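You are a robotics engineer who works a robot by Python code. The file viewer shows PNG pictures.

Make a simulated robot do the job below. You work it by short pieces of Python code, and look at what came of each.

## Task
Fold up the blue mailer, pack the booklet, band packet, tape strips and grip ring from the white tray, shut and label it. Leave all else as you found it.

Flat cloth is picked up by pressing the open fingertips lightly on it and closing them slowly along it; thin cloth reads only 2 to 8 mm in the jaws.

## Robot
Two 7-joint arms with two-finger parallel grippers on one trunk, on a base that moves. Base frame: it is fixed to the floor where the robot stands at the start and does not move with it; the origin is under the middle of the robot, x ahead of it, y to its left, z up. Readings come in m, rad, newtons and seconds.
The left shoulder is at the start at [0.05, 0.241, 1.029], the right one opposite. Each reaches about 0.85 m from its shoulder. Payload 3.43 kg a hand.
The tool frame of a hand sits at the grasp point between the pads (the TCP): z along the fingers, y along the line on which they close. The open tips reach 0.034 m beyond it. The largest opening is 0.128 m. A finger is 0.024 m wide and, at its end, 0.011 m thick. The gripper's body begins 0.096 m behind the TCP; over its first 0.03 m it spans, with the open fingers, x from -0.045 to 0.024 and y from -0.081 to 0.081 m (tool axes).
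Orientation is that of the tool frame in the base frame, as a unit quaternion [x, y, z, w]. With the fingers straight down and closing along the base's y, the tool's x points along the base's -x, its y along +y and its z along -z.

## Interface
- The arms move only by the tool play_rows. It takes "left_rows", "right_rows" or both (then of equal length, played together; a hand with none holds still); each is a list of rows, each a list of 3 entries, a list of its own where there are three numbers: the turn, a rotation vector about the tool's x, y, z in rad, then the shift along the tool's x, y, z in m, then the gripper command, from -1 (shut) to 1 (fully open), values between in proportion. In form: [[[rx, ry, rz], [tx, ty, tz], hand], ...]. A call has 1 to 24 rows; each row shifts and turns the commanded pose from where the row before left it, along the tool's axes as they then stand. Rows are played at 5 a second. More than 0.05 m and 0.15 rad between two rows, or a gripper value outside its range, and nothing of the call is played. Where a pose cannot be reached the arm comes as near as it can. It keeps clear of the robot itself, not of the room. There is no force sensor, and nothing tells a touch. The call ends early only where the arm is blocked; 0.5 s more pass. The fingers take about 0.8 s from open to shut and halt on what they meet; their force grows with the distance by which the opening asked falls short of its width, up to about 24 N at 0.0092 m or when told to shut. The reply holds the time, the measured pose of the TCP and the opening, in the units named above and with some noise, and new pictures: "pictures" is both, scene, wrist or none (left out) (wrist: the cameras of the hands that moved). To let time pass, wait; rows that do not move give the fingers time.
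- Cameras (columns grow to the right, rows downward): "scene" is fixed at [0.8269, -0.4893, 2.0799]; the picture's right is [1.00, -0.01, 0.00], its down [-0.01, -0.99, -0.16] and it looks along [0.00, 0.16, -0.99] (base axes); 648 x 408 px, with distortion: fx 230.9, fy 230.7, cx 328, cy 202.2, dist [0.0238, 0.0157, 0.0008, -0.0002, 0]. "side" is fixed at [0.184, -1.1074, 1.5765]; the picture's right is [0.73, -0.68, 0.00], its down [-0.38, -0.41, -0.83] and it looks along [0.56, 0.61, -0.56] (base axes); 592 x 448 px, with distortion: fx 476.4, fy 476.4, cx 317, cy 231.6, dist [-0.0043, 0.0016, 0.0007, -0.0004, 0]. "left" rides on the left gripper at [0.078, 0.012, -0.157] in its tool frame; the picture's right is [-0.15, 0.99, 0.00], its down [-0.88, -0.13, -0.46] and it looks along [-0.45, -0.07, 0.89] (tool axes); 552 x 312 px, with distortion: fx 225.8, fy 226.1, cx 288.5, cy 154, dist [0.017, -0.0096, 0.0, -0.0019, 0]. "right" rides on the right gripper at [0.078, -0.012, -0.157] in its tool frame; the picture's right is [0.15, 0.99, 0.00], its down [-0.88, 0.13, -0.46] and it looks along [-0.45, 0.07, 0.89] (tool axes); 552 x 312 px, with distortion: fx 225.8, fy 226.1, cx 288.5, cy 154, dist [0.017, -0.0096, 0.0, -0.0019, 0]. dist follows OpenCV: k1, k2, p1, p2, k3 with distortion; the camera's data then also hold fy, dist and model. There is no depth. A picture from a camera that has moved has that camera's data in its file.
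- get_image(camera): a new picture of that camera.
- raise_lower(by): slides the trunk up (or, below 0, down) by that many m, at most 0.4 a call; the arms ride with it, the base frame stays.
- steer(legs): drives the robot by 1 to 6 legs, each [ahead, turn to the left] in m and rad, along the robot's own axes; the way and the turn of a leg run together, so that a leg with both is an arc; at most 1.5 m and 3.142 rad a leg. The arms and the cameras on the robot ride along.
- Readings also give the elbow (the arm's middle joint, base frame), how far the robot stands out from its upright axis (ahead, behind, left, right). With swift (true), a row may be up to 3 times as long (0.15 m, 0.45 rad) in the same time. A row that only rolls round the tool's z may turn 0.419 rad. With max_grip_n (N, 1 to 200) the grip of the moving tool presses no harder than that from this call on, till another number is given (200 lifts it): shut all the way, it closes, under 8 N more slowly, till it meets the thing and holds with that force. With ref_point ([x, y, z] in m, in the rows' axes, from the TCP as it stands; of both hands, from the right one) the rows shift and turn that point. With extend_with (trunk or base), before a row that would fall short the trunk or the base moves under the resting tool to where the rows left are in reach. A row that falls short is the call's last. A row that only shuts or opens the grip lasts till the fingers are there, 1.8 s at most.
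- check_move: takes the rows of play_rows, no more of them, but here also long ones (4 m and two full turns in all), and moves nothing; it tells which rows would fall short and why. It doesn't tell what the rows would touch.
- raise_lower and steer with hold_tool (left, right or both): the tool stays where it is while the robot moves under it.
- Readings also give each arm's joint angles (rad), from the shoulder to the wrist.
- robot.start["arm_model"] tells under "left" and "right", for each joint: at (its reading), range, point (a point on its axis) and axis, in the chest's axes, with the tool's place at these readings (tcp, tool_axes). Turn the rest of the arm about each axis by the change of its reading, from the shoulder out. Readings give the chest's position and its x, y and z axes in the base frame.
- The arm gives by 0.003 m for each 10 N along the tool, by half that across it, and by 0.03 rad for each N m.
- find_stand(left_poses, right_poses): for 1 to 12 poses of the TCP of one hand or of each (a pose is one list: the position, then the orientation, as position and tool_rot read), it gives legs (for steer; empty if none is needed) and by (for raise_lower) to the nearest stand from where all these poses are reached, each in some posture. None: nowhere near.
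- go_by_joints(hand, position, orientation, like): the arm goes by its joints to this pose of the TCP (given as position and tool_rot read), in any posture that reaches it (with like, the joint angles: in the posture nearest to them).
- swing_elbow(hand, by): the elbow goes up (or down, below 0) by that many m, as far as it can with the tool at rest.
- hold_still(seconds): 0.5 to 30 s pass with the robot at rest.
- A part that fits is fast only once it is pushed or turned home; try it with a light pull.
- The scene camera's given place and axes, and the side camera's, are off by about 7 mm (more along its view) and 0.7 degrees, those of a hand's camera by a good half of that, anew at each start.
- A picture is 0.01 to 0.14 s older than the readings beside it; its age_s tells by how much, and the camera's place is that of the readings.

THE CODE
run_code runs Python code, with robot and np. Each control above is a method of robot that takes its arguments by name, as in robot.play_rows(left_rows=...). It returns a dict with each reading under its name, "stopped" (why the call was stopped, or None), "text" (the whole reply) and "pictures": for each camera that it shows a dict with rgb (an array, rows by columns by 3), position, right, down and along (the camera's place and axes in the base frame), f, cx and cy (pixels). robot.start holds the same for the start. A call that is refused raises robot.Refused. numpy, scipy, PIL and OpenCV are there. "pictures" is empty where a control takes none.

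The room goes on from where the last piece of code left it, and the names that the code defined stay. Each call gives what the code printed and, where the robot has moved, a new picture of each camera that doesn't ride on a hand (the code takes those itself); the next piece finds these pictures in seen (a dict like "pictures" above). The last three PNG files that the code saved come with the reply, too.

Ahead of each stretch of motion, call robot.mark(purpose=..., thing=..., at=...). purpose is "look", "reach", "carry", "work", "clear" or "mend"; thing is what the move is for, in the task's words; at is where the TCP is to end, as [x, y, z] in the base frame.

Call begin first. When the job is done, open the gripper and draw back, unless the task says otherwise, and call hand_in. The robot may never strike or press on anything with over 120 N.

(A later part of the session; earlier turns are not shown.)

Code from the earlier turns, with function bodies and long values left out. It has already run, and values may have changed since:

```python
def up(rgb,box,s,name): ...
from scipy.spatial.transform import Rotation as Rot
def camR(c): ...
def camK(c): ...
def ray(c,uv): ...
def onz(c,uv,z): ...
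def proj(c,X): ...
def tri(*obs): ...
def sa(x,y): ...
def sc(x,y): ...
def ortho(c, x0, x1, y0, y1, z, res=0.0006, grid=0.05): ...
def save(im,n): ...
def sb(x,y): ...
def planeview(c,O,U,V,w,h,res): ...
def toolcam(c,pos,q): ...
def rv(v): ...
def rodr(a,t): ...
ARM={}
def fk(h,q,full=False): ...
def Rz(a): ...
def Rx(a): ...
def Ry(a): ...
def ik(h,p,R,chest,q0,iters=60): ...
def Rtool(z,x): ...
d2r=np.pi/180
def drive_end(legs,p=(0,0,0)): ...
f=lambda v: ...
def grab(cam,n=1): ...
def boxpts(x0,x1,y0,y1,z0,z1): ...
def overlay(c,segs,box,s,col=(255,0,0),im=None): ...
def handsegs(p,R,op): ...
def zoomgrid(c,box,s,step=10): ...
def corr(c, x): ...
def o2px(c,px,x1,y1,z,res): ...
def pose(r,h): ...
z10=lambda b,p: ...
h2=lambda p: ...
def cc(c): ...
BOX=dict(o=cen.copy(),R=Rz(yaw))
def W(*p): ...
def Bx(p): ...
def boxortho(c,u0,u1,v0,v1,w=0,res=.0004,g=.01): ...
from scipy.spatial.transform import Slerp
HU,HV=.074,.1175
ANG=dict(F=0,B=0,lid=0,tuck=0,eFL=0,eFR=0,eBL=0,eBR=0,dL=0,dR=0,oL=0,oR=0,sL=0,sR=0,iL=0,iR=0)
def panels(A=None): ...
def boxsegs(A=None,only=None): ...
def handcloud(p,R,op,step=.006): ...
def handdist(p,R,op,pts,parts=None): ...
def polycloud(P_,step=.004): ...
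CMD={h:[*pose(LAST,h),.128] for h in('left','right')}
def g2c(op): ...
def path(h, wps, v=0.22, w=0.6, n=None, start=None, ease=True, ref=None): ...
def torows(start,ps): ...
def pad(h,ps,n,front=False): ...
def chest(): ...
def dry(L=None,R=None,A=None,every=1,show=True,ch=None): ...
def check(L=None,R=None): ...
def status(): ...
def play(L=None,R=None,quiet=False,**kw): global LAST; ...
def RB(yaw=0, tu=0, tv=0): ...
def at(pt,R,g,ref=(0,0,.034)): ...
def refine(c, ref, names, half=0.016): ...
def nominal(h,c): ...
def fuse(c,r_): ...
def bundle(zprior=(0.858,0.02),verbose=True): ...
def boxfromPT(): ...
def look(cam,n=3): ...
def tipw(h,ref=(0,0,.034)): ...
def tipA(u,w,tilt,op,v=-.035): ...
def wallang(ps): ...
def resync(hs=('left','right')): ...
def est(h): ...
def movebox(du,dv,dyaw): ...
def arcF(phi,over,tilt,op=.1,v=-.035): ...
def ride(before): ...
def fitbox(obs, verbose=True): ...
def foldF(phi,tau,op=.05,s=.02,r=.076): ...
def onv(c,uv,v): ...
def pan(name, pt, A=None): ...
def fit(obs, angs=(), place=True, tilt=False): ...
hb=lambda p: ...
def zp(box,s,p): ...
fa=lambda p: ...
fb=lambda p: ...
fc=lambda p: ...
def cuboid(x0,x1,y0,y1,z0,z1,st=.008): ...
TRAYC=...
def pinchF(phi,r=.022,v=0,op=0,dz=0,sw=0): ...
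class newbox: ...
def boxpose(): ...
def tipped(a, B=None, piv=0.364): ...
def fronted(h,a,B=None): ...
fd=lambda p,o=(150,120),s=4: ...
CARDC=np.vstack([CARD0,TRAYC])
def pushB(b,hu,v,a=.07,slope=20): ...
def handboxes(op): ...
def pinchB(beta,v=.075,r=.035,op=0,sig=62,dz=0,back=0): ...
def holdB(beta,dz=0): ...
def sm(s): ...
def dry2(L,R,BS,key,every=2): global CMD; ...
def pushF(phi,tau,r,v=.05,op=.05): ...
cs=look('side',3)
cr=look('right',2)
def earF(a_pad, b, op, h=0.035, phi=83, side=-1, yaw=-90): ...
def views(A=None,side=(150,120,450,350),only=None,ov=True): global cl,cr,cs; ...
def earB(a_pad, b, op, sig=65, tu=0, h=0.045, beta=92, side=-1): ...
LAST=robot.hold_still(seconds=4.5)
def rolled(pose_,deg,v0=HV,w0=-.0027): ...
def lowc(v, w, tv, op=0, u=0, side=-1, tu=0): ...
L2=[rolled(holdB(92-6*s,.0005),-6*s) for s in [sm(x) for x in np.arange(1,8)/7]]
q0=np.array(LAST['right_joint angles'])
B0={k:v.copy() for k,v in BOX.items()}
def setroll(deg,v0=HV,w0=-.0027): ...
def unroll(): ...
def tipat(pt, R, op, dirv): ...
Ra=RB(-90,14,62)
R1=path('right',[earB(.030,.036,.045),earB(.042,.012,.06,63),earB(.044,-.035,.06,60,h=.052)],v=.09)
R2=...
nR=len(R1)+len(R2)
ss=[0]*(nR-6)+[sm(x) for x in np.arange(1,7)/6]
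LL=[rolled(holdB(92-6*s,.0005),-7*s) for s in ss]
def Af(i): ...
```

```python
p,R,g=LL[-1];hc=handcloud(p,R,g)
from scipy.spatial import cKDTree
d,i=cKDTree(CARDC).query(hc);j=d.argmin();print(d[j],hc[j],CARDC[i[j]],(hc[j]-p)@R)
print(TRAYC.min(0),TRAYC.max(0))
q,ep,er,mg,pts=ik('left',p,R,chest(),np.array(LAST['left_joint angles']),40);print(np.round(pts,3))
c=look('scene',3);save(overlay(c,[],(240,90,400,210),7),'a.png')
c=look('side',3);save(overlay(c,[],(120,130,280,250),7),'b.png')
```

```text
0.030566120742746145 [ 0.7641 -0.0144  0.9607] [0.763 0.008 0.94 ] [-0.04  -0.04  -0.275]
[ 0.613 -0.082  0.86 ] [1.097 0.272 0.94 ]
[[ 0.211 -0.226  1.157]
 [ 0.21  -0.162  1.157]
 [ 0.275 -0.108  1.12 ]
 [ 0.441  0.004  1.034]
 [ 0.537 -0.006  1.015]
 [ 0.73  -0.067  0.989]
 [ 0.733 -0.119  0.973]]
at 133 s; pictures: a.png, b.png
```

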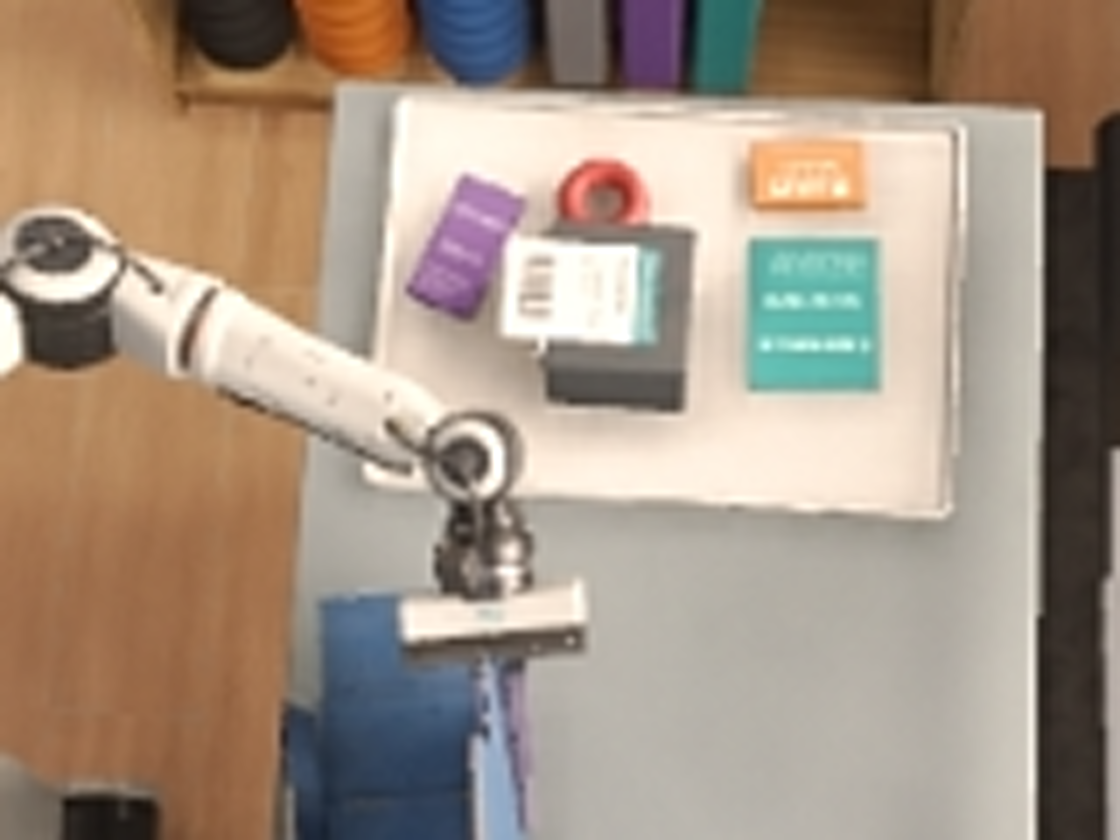

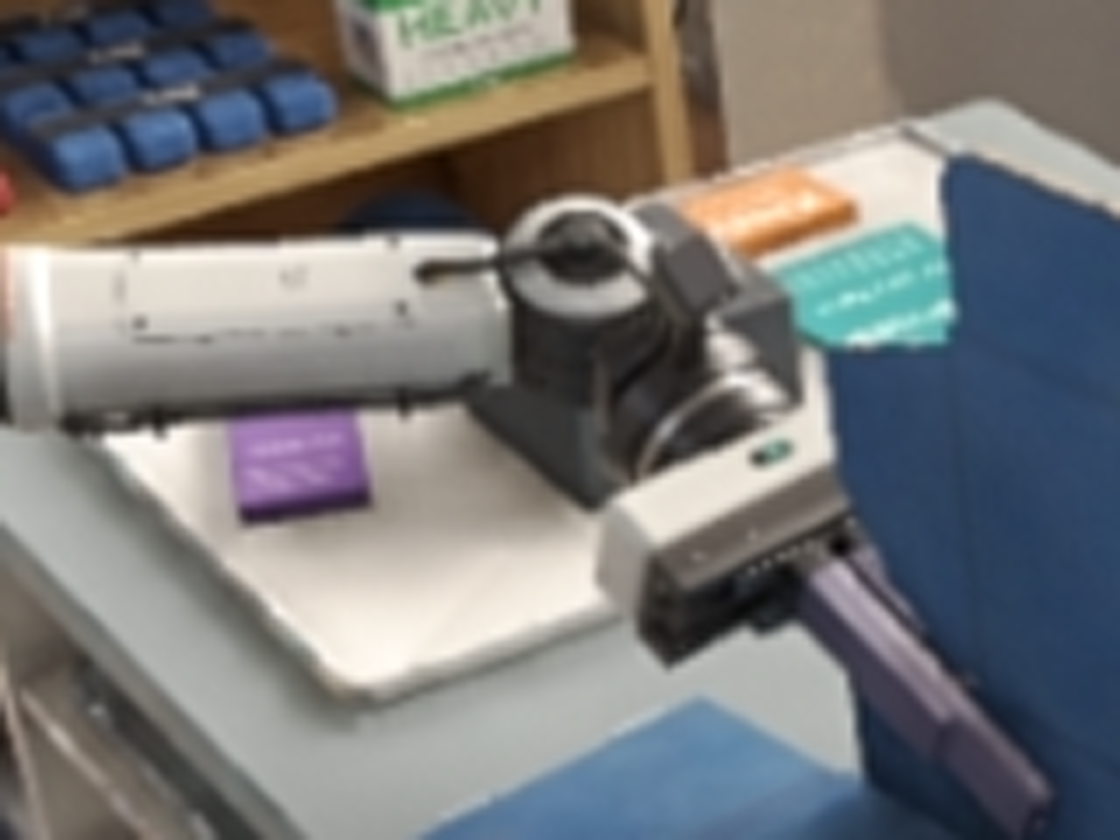

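```python
R2=path('right',[at((.025,-.235,.055),RB(-90,8,61),.02),at((.006,-.297,.045),Ra,.0),tipat((.004,-.301,.0015),Ra,0,(0,0,-1))],n=10,start=R1[-1])
ss=[0]*3+[sm(x) for x in np.arange(1,8)/7]
LL=[rolled(holdB(92-6*s,.0005),-7*s) for s in ss]
robot.mark(purpose='clear',thing='blue mailer, back right ear',at=list(R1[-1][0]))
play(R=R1,quiet=True)
robot.mark(purpose='reach',thing='blue mailer, right side wall (left hand tips it up)',at=list(R2[-1][0]))
play(L=LL,R=R2)
setroll(-7);views({'B':86,'oL':7},side=(180,150,480,380));unroll()
```

```text
t 136.9
  left uvw [ 78.6744 109.8611  58.6   ] err(box,mm) [ 0.9 -2.9  4.2] rot [0.019 0.002 0.001] open 0.003
  right uvw [  -4.3746 -327.6656   27.7   ] err(box,mm) [-0.1 -0.9 -1.1] rot [0.003 0.003 0.004] open 0.0
at 137 s; pictures: scene, side, a.png, b.png
```

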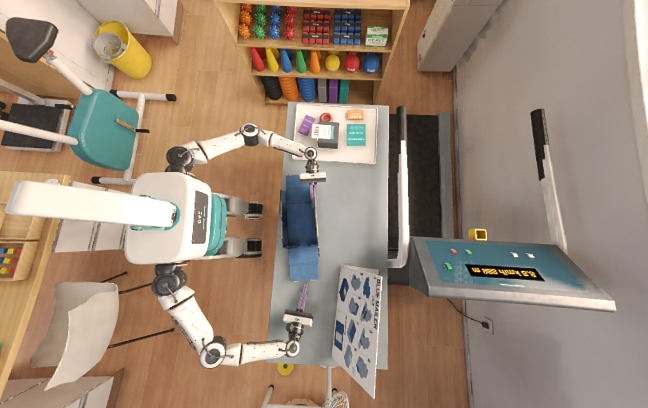

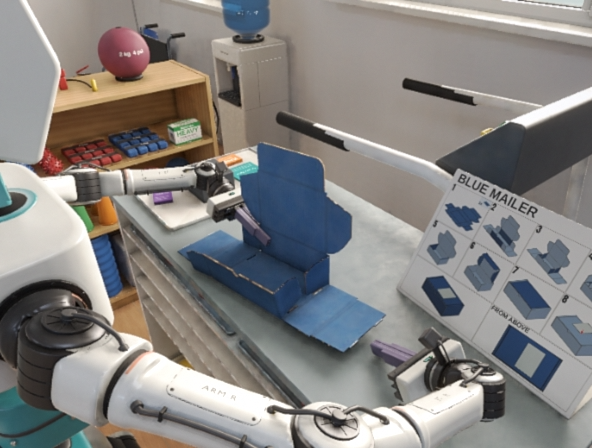

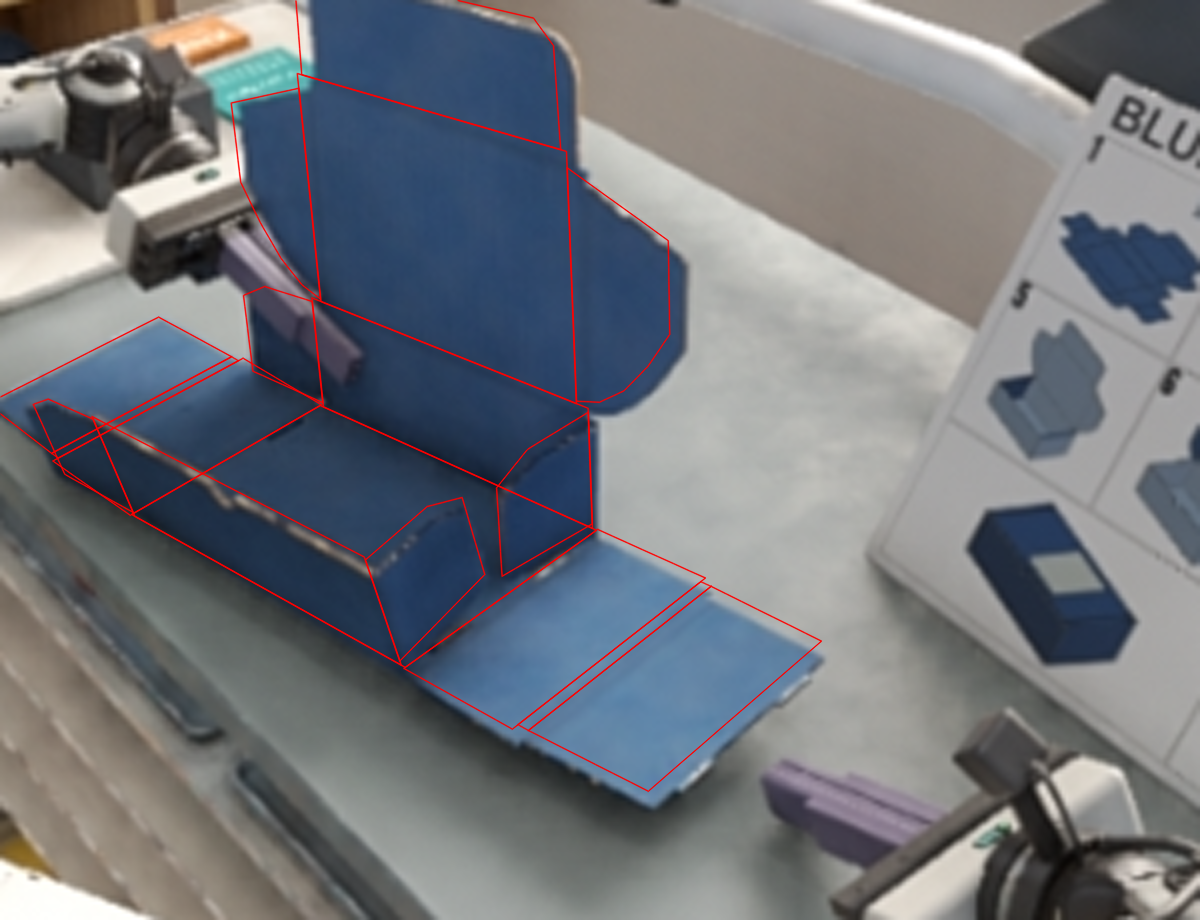

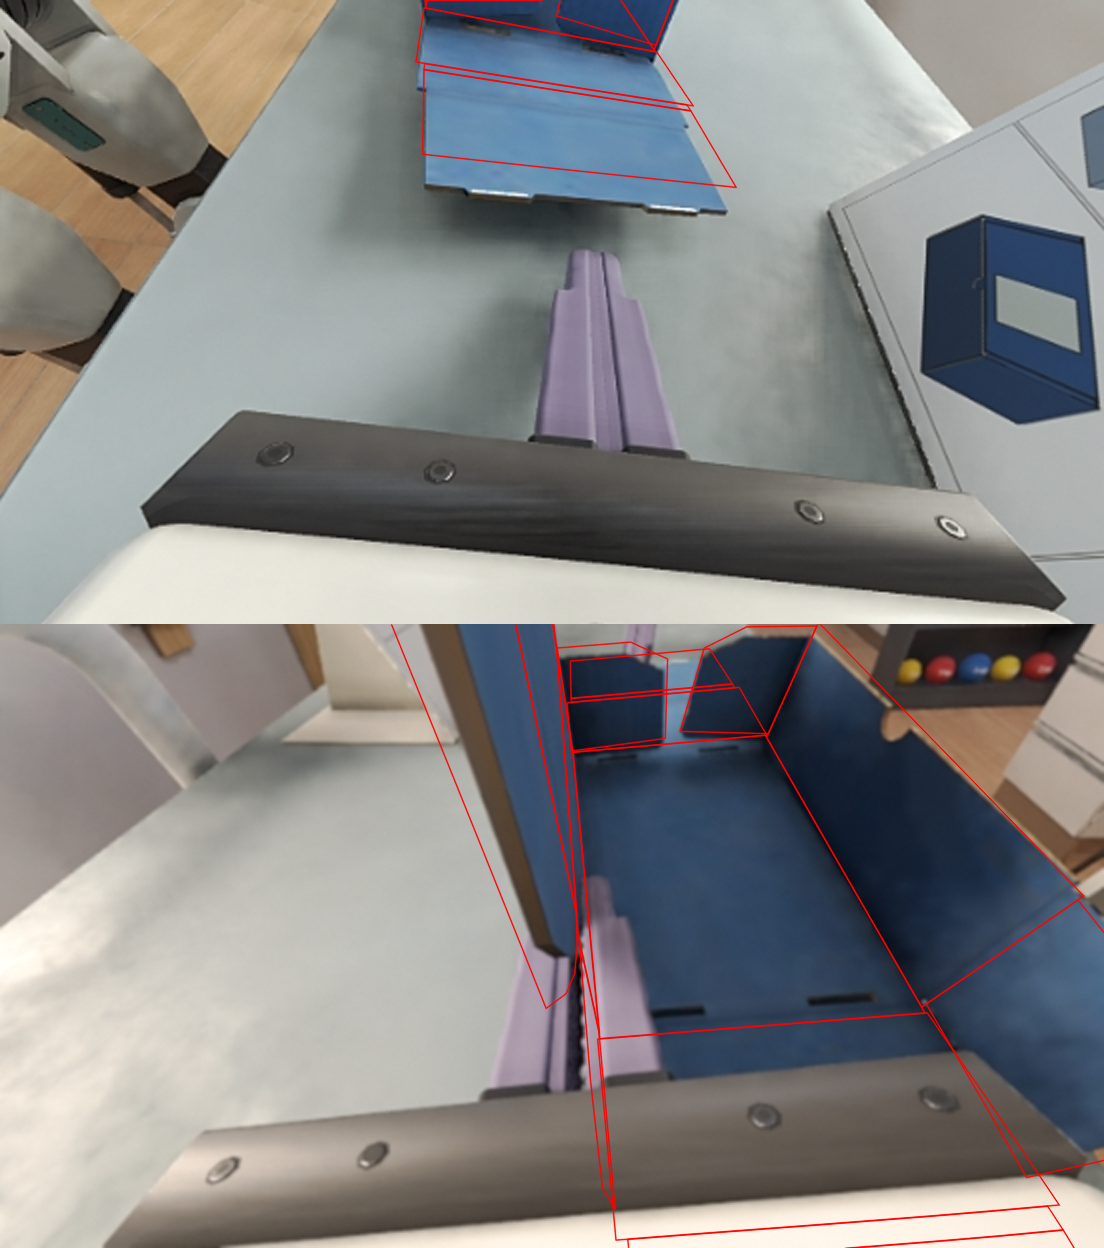

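```python
f2=lambda p:zp((180,150),4,p)
for a,b in[((823,657),(726,209)),((655,804),(426,184))]:
    X=tri((cs,f2(a)),(cr,h2(b)));print(X, Bx(X[0] if isinstance(X,tuple) else X)*1e3)
print(tipw('right',(.012,0,.034)),tipw('right',(-.012,0,.034)))
```

```text
(array([ 0.7688, -0.6752,  0.8973]), [0.0003225915800392638, 0.00032259158003919853]) [  70.3282 -272.3904   35.028 ]
(array([ 0.633 , -0.6901,  0.9005]), [0.0013977486800356305, 0.0013977486800357288]) [ -66.2166 -275.3396   38.1766]
[   3.7036 -292.8541   22.9146] [   3.6983 -304.0446    1.6832]
at 137 s; pictures: none, as the robot has not moved
```

```python
from scipy.optimize import minimize
def chain(t):
    a=np.cumsum(t)*d2r;P=[np.array([-HV,-.00135])]
    for L_,x in zip((.077,.007,.0735),a): P.append(P[-1]+L_*np.array([-np.cos(x),np.sin(x)]))
    return P,a
def qs(pt,x0=(30,10,10)):
    def con(t):
        P,a=chain(t);n=np.array([np.sin(a[2]),np.cos(a[2])]);return ((P[2]-pt)@n-.00135)*1e3
    s=minimize(lambda t:(t**2@[.15,.142,.142])/1e3,x0,constraints=[{'type':'eq','fun':con}],bounds=[(0,90),(0,130),(0,130)])
    P,a=chain(s.x);return s.x,np.linalg.norm(pt-P[2])
for pt in[(-.243,.052),(-.208,.08),(-.165,.098),(-.128,.103),(-.11,.101),(-.098,.096),(-.08,.096)]:
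    t,s=qs(np.array(pt));print(pt,np.round(t),round(s,3))
K=[tipat((.002,-.258,.024),Ra,0,(0,.1,1)),tipat((0,-.243,.052),RB(-76,14,60),0,(0,.5,.85)),tipat((0,-.208,.080),RB(-50,14,57),0,(0,.9,.4)),
   tipat((0,-.165,.098),RB(-23,13,53),0,(0,1,0)),tipat((0,-.128,.103),RB(0,12,50),0.006,(0,1,0))]
S1=path('right',K,v=.09,w=.55);print(len(S1))
ss=[1,1,1]+[1-sm(x) for x in np.arange(1,6)/5]
LL=[rolled(holdB(86,.0005),-7*s) for s in ss]
def lead(ps):
    C=np.array([[x,y*(ps[2]/2+.0105),.034] for x in(-.012,.012) for y in(-1,1)]);return np.array([Bx(ps[0]+ps[1]@c) for c in C])
def Af(i):
    best=max((qs(c[1:])[0] for c in lead(S1[i]) if c[1]>-.27),key=lambda t:t[0],default=(0,0,0))
    return {'B':86,'oR':best[0],'sR':best[1],'iR':best[2]}
dry(R=S1,A=Af);print(check(L=LL,R=S1))
```

```text
(-0.243, 0.052) [17.  8.  7.] 0.053
(-0.208, 0.08) [34. 12. 12.] 0.04
(-0.165, 0.098) [54. 22. 17.] 0.031
(-0.128, 0.103) [42. 49. 45.] 0.065
(-0.11, 0.101) [38. 55. 52.] 0.083
(-0.098, 0.096) [88. 33. 25.] 0.024
(-0.08, 0.096) [38. 60. 58.] 0.106
20
 0 | r ik 0/0.00 mg0.75(j6) z3 card115 iR:10 | hh 361
 1 | r ik 0/0.00 mg0.78(j6) z3 card118 iR:1 | hh 349
 2 | r ik 0/0.00 mg0.79(j6) z3 card121 iR:-1 | hh 341
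 3 | r ik 0/0.00 mg0.80(j6) z11 card130 iR:-0 | hh 334
 4 | r ik 0/0.00 mg0.81(j6) z23 card141 iR:2 | hh 329
 5 | r ik 0/0.00 mg0.81(j6) z31 card152 iR:3 | hh 323
 6 | r ik 0/0.00 mg0.82(j6) z38 card162 iR:3 | hh 316
 7 | r ik 0/0.00 mg0.82(j6) z44 card172 iR:3 | hh 309
 8 | r ik 0/0.00 mg0.82(j6) z49 card182 iR:2 | hh 302
 9 | r ik 0/0.00 mg0.82(j6) z55 card186 iR:3 | hh 294
10 | r ik 0/0.00 mg0.81(j6) z61 card190 iR:2 | hh 286
11 | r ik 0/0.00 mg0.77(j7) z67 card195 iR:2 | hh 278
12 | r ik 0/0.00 mg0.72(j7) z72 card200 iR:2 | hh 270
13 | r ik 0/0.00 mg0.68(j7) z76 card204 iR:2 sR:19 | hh 263
14 | r ik 0/0.00 mg0.63(j7) z80 card206 iR:2 sR:16 | hh 256
15 | r ik 0/0.00 mg0.58(j7) z82 card207 iR:1 sR:14 oR:20 | hh 249
16 | r ik 0/0.00 mg0.53(j7) z84 card209 iR:1 sR:12 oR:17 | hh 242
17 | r ik 0/0.00 mg0.49(j7) z85 card211 iR:-3 sR:8 oR:15 | hh 235
18 | r ik 0/0.00 mg0.44(j7) z85 card213 iR:-5 sR:5 oR:12 | hh 228
19 | r ik 0/0.00 mg0.39(j7) z85 card213 iR:-5 sR:3 oR:10 | hh 222
every row is in reach
at 137 s; pictures: scene, side
```

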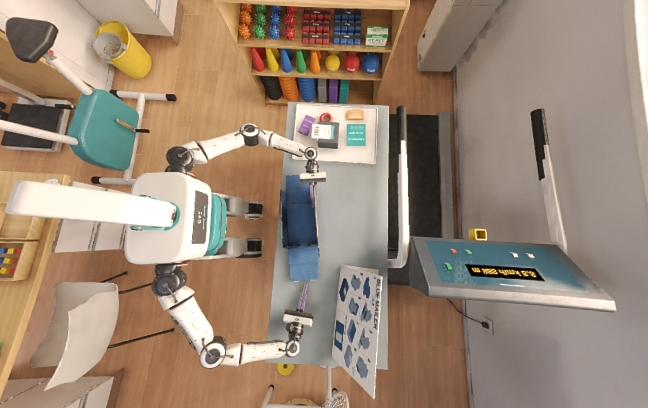

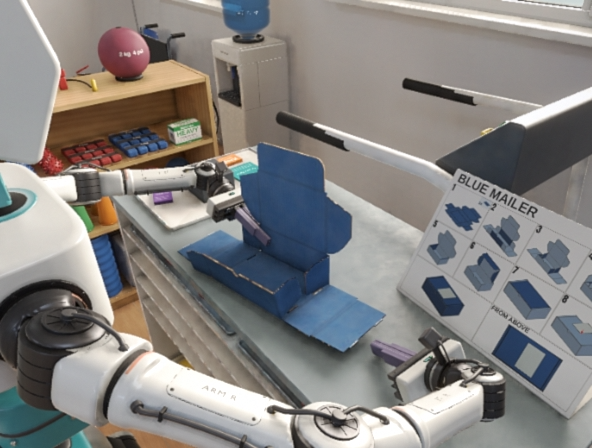

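```python
def fingers2d(cv,cw,tv,op):
    # trailing pad corner at (cv,cw)
    y=np.array([np.cos(tv*d2r),np.sin(tv*d2r)]);up=np.array([-y[1],y[0]]);o=np.array([cv,cw])
    return [(o-y*.0105,y,up),(o+y*op,y,up)]
def pen2d(t,F):
    P,a=chain(t);pts=np.vstack([np.linspace(P[i],P[i+1],n) for i,n in((0,78),(1,8),(2,75))]);E=0
    for o,y,up in F:
        Q=np.c_[(pts-o)@y,(pts-o)@up];e=np.maximum(-Q,Q-[.0105,.13]);d=np.linalg.norm(np.maximum(e,0),axis=1)+np.minimum(e.max(1),0)
        E+=max(0,.00135-d.min())**2
    return E*1e6
def sim2d(KK,n=8,t0=(0,0,0),k=(.15,.142,.142)):
    t=np.array(t0,float)
    for a,b in zip(KK,KK[1:]):
        for s in np.arange(1,n*5+1)/(n*5):
            F=fingers2d(*(np.array(a)*(1-s)+np.array(b)*s));tp=t.copy()
            t=minimize(lambda x:x**2@k/1e2+100*pen2d(x,F)+.002*((x-tp)**2).sum()+max(0,x[0]-90)**2*10,t,method='Powell' if 0 else 'Nelder-Mead',options=dict(initial_simplex=t+np.vstack([np.zeros(3),np.eye(3)*.7]),xatol=.05,fatol=1e-3,maxfev=250)).x
        print(np.round(b,4),np.round(t),'pen',round(pen2d(t,F)**.5,2))
KK=[(-.262,-.02,60,0),(-.262,.014,60,0),(-.243,.040,60,0),(-.205,.066,57,0),(-.168,.077,53,0),(-.142,.076,52,.002),(-.127,.070,52,.010),(-.1200,.067,50,.020),(-.12,.067,36,.036),(-.12,.067,20,.045),(-.12,.066,0,.05),(-.12,.035,0,.042),(-.1195,.032,0,.025),(-.119,.032,0,.0105)]
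import time;t_=time.time();sim2d(KK,4);print(time.time()-t_)
```

```text
[-0.262  0.014 60.     0.   ] [9. 5. 4.] pen 0.0
[-0.243  0.04  60.     0.   ] [17.  8.  7.] pen 0.0
[-0.205  0.066 57.     0.   ] [37. 14. 10.] pen 0.0
[-0.168  0.077 53.     0.   ] [59. 15. 10.] pen 0.0
[-0.142  0.076 52.     0.002] [78. 12.  5.] pen 0.0
[-0.127  0.07  52.     0.01 ] [90. 21.  7.] pen 0.0
[-0.12   0.067 50.     0.02 ] [90. 56. 17.] pen 0.0
[-0.12   0.067 36.     0.036] [89. 43. 33.] pen 0.0
[-0.12   0.067 20.     0.045] [89. 45. 45.] pen 0.0
[-0.12   0.066  0.     0.05 ] [89. 58. 52.] pen 0.0
[-0.12   0.035  0.     0.042] [89. 75. 69.] pen 0.0
[-0.1195  0.032   0.      0.025 ] [90. 84. 78.] pen 0.0
[-0.119   0.032   0.      0.0105] [90. 90. 90.] pen 0.0
6.700705528259277
at 137 s; pictures: none, as the robot has not moved
```

```python
def trail(v,w,tv,op,tu=0,u=0,side=-1,yaw=0):
    R=RB(yaw,tu,-side*tv);ysg=np.sign((BOX['R'].T@R[:,1])[1])
    return at((u,side*abs(v),w),R,op,(0,side*ysg*op/2,.034))
K=[tipat((.002,-.258,.024),Ra,0,(0,.1,1)),tipat((0,-.238,.050),RB(-74,14,60),0,(0,.5,.85)),tipat((0,-.199,.076),RB(-46,13,57),0,(0,.9,.4)),
   tipat((0,-.163,.087),RB(-18,10,54),0,(0,1,0)),trail(-.144,.077,53,.004,7)]
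S1=path('right',K,v=.09,w=.55);print(len(S1))
ss=[1,1,1]+[1-sm(x) for x in np.arange(1,6)/5]
LL=[rolled(holdB(86,.0005),-7*s) for s in ss]
print(check(L=LL,R=S1))
robot.mark(purpose='work',thing='blue mailer, raise right side wall',at=list(S1[-1][0]))
play(L=LL,R=S1)
ANG['B']=86
views({'oR':77,'sR':12,'iR':6},side=(180,150,480,380))
```

```text
20
every row is in reach
t 141.5
  left uvw [ 78.4553 105.062   56.2   ] err(box,mm) [ 0.7 -0.8  2.8] rot [-0.017  0.002 -0.002] open 0.0029
  right uvw [  -2.6368 -170.1175   99.6   ] err(box,mm) [ 1.5 -0.4  0.7] rot [-0.001  0.     0.005] open 0.0042
at 142 s; pictures: scene, side, a.png, b.png
```

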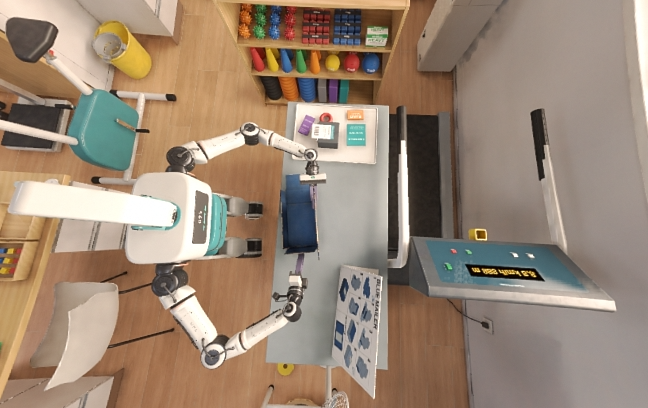

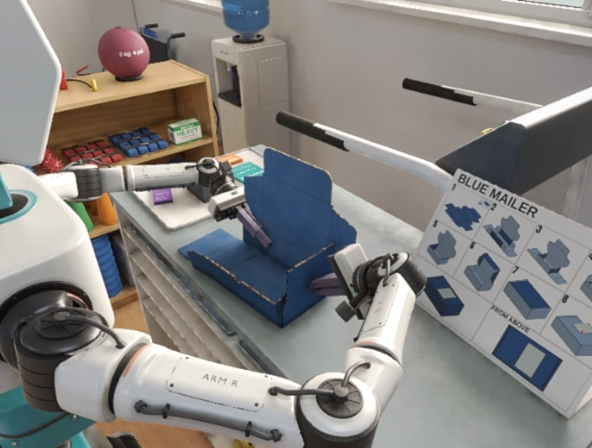

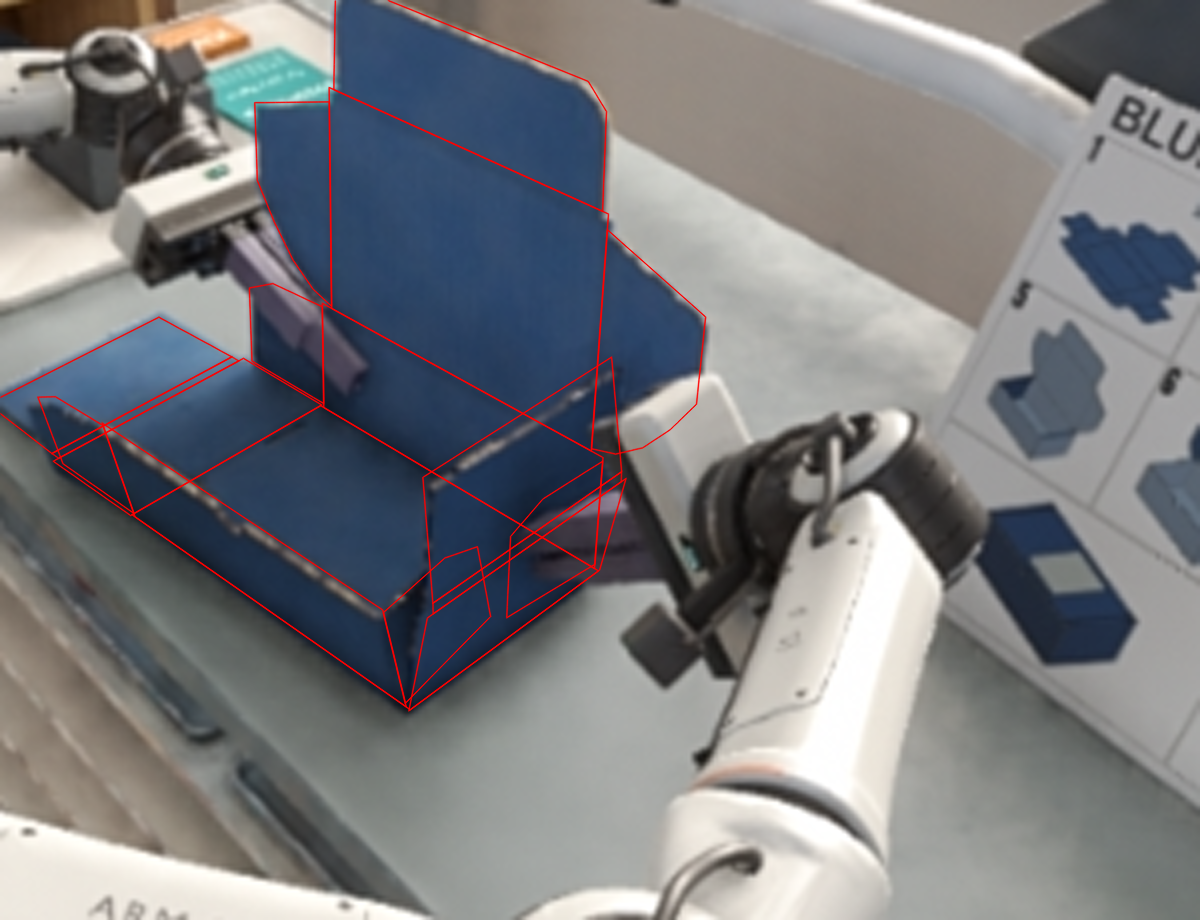

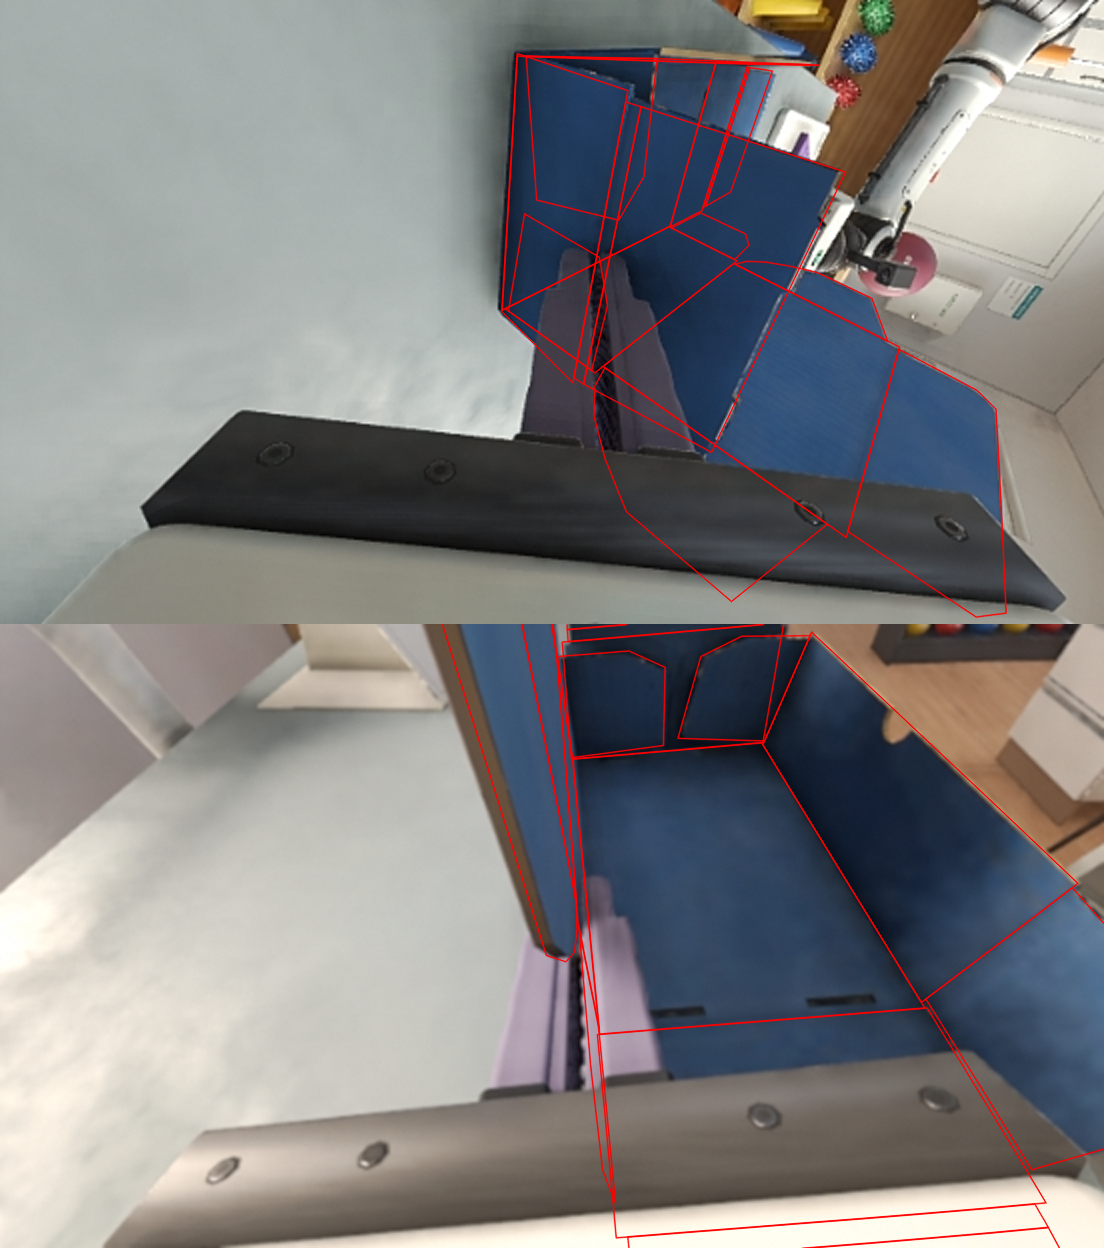

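```python
K=[trail(-.132,.072,54,.014,5),trail(-.1212,.068,53,.027,3),trail(-.1206,.067,36,.038,2),trail(-.1203,.067,19,.046,1),trail(-.1203,.064,0,.05,0)]
def advance(P,k=1):
    return [[p[0],p[1],P[min(i+k,len(P)-1)][2]] for i,p in enumerate(P)]
Sa=path('right',K[:2],n=6,ease=False,ref=(0,-.01,.034));Sb=path('right',K[2:],n=12,start=Sa[-1],ease=False,ref=(0,-.02,.034))
S2=advance(Sa+Sb)
for p in Sa+Sb: print(np.round(Bx(p[0]+p[1]@np.array([0,-p[2]/2,.034]))*1e3,1),round(p[2],3))
print(check(R=S2))
robot.mark(purpose='work',thing='blue mailer, roll right inner wall over',at=list(S2[-1][0]))
```

```text
[  -0.  -139.2   74.9] 0.008
[  -0.  -134.8   73.1] 0.011
[   0.  -130.8   71.5] 0.015
[   0.  -127.3   70.1] 0.019
[  -0.  -124.    68.9] 0.023
[  -0.  -121.2   68. ] 0.027
[   0.  -120.8   67.8] 0.03
[   0.  -120.6   67.5] 0.033
[   0.  -120.5   67.3] 0.036
[   0.  -120.6   67. ] 0.038
[  -0.  -120.3   67. ] 0.04
[  -0.  -120.1   67. ] 0.042
[  -0.  -120.1   67. ] 0.045
[  -0.  -120.3   67. ] 0.046
[  -0.  -120.1   66.7] 0.047
[  -0.  -120.1   66.1] 0.048
[  -0.  -120.1   65.2] 0.049
[  -0.  -120.3   64. ] 0.05
every row is in reach
at 142 s; pictures: scene, side
```

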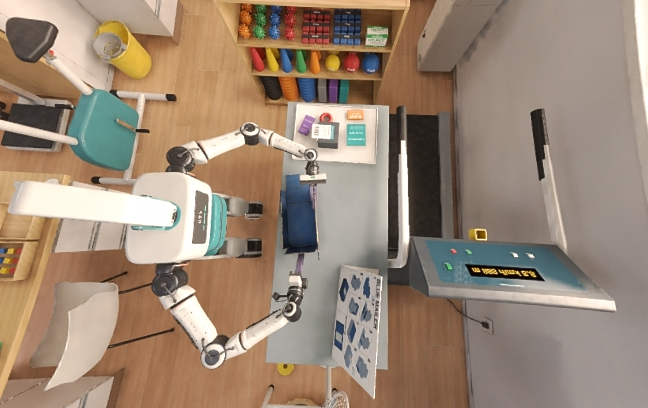

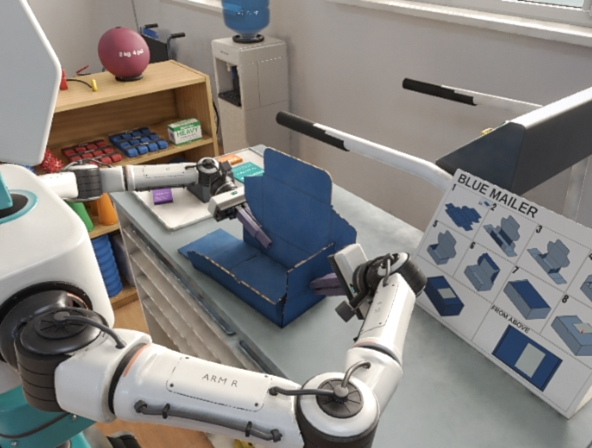

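```python
def trailpath(KK,ns,side=-1,yaw=0,u=0):
    X=[]
    for a,b,n in zip(KK,KK[1:],ns): X+=[np.array(a)+(np.array(b)-np.array(a))*s for s in np.arange(1,n+1)/n]
    X=np.array(X);cur=KK[0][3];fin=KK[-1][3]
    for x in X:
        if abs(x[3]-cur)>=.0031 and (abs(fin-x[3])>=.0031 or x[3]==fin): cur=x[3]
        x[3]=cur
    return [trail(*x,u=u,side=side,yaw=yaw) for x in X]
KK=[(-.144,.077,53,.004,7),(-.132,.072,54,.014,5),(-.1212,.068,53,.027,3),(-.1206,.067,36,.038,2),(-.1203,.067,19,.046,1),(-.1203,.064,0,.05,0)]
S2=advance(trailpath(KK,[3,3,3,3,3]));print([round(p[2],4) for p in S2])
play(R=S2)
views({'oR':89,'sR':58,'iR':54},side=(180,150,480,380))
```

```text
[np.float64(0.0107), np.float64(0.014), np.float64(0.0183), np.float64(0.0227), np.float64(0.027), np.float64(0.0307), np.float64(0.0343), np.float64(0.038), np.float64(0.038), np.float64(0.0433), np.float64(0.0433), np.float64(0.0433), np.float64(0.0433), np.float64(0.05), np.float64(0.05)]
t 145.1
  left uvw [ 77.8376 108.3282  53.4   ] err(box,mm) [ 0.   2.5 -0. ] rot [-0.003  0.003 -0.004] open 0.0029
  right uvw [  1.3746 -95.5835 104.5   ] err(box,mm) [ 1.4 -0.3  6.5] rot [0.008 0.    0.005] open 0.0493
at 145 s; pictures: scene, side, a.png, b.png
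```

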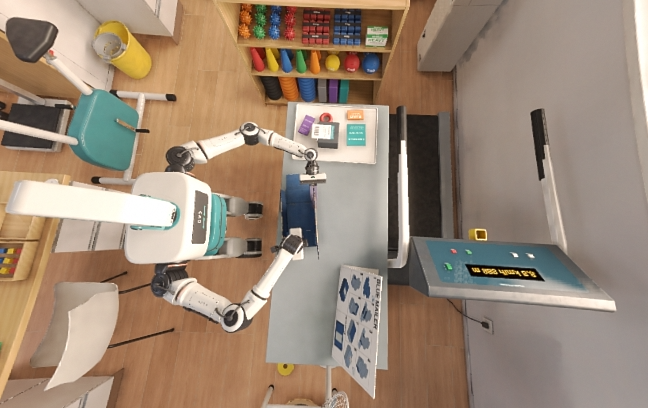

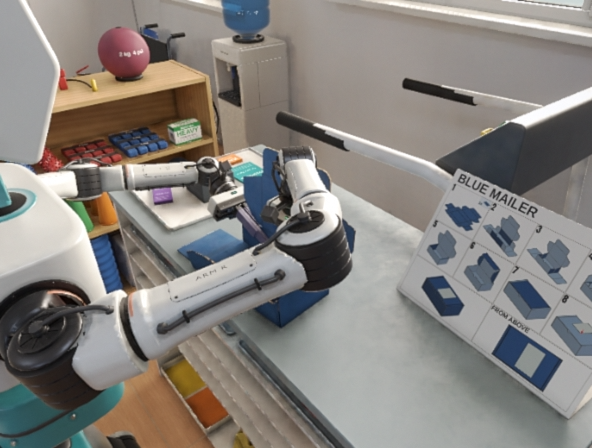

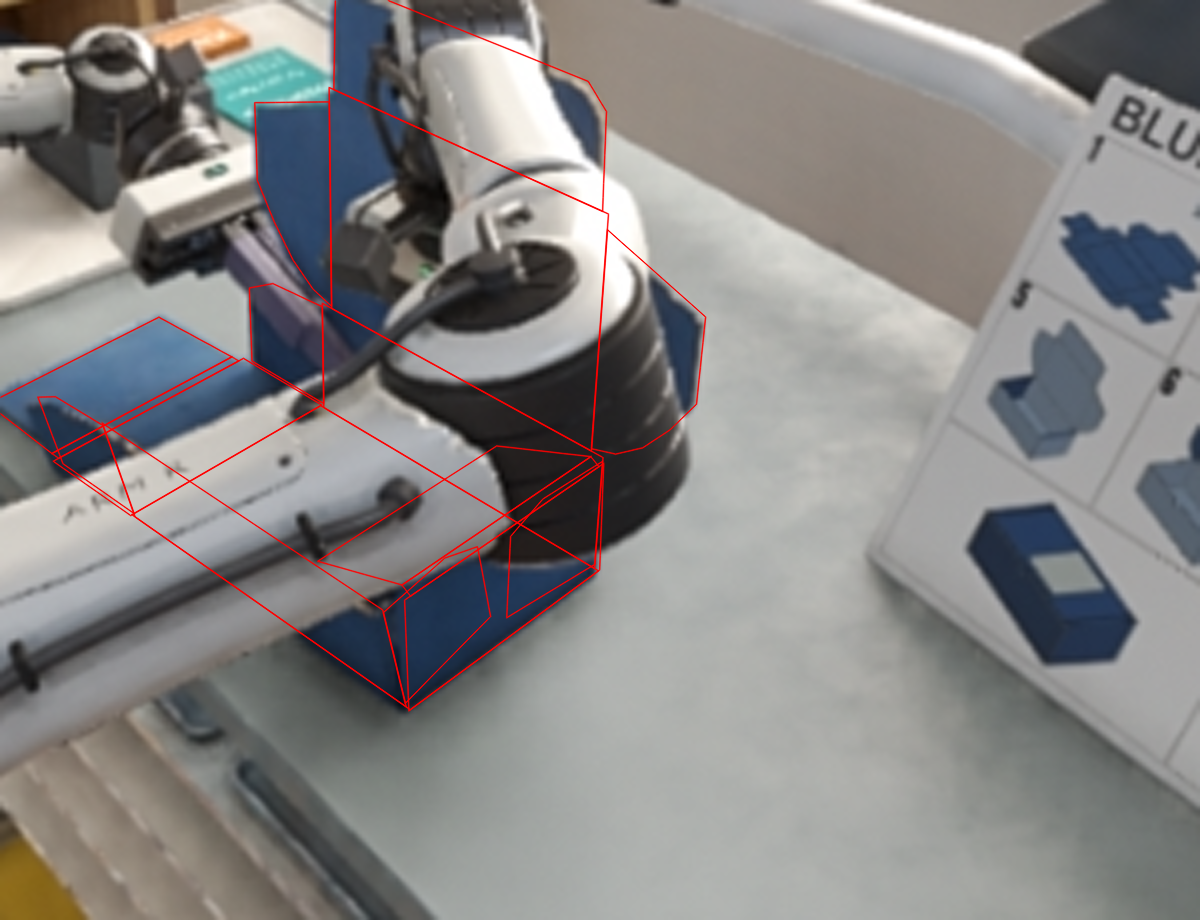

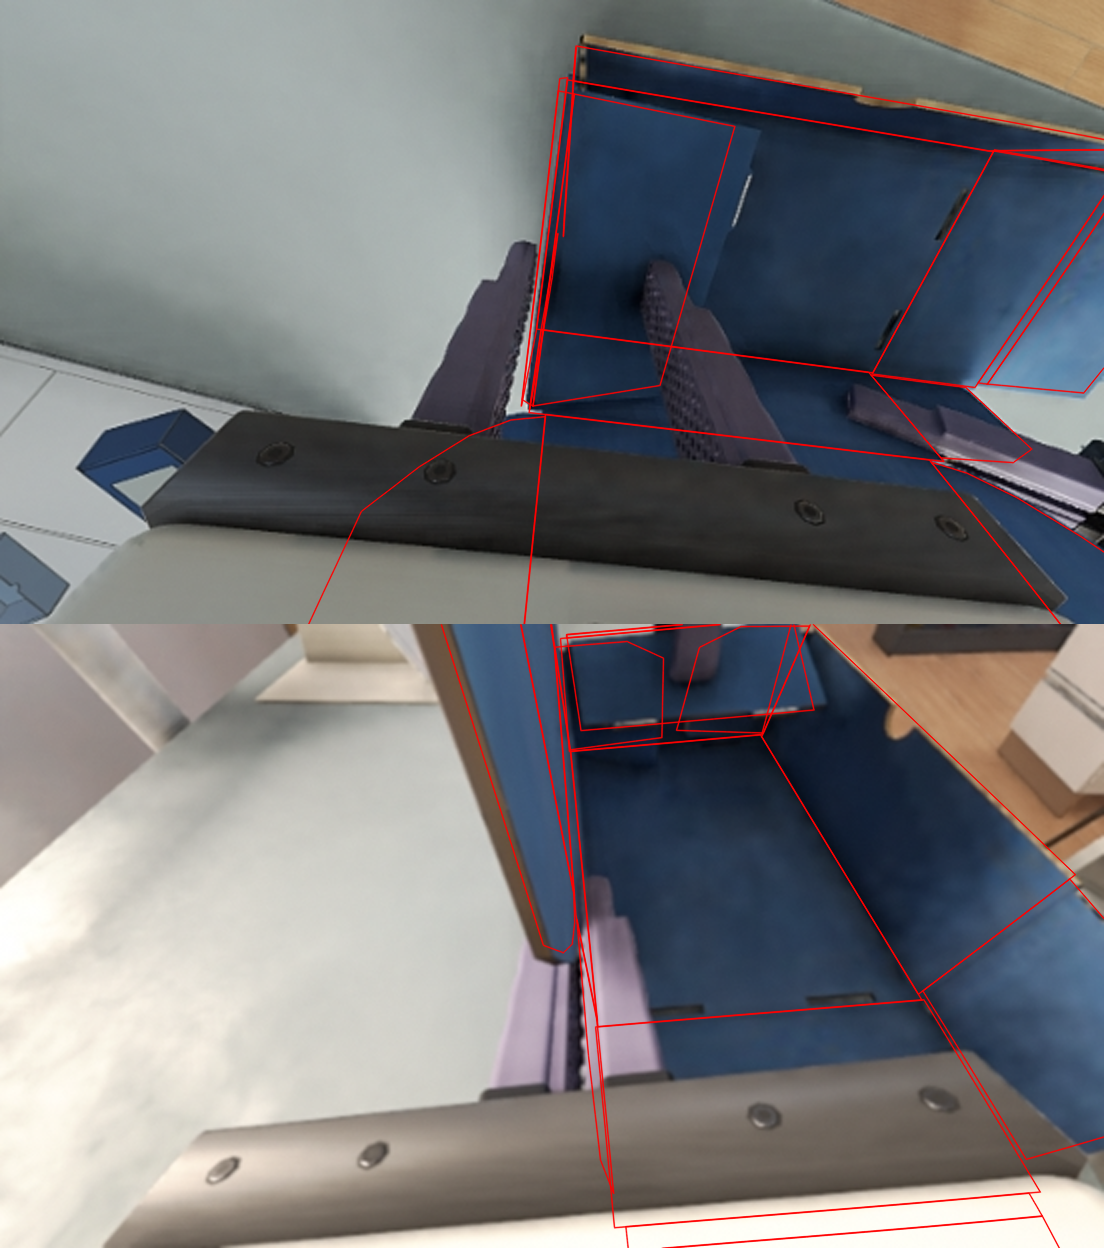

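```python
cl=look('left',6);cr=look('right',4)
def bright(im,g=.55): return (255*(im/255.)**g).astype(np.uint8)
S=boxsegs({'oR':89,'sR':58,'iR':45},['eFR','eBR','base','F','iR'])
im=bright(overlay(cl,[],(265,0,435,90),7));im2=overlay(cl,S,(265,0,435,90),7,im=im.copy())
save(np.vstack([im,im2]),'a.png')
im=bright(overlay(cr,[],(240,0,400,220),5));im2=overlay(cr,boxsegs({'oR':89,'sR':58,'iR':45},['eFR','eBR','oR','F','iR','B']),(240,0,400,220),5,im=im.copy())
save(np.hstack([im,im2]),'b.png')
```

```text
at 145 s; pictures: a.png, b.png
```

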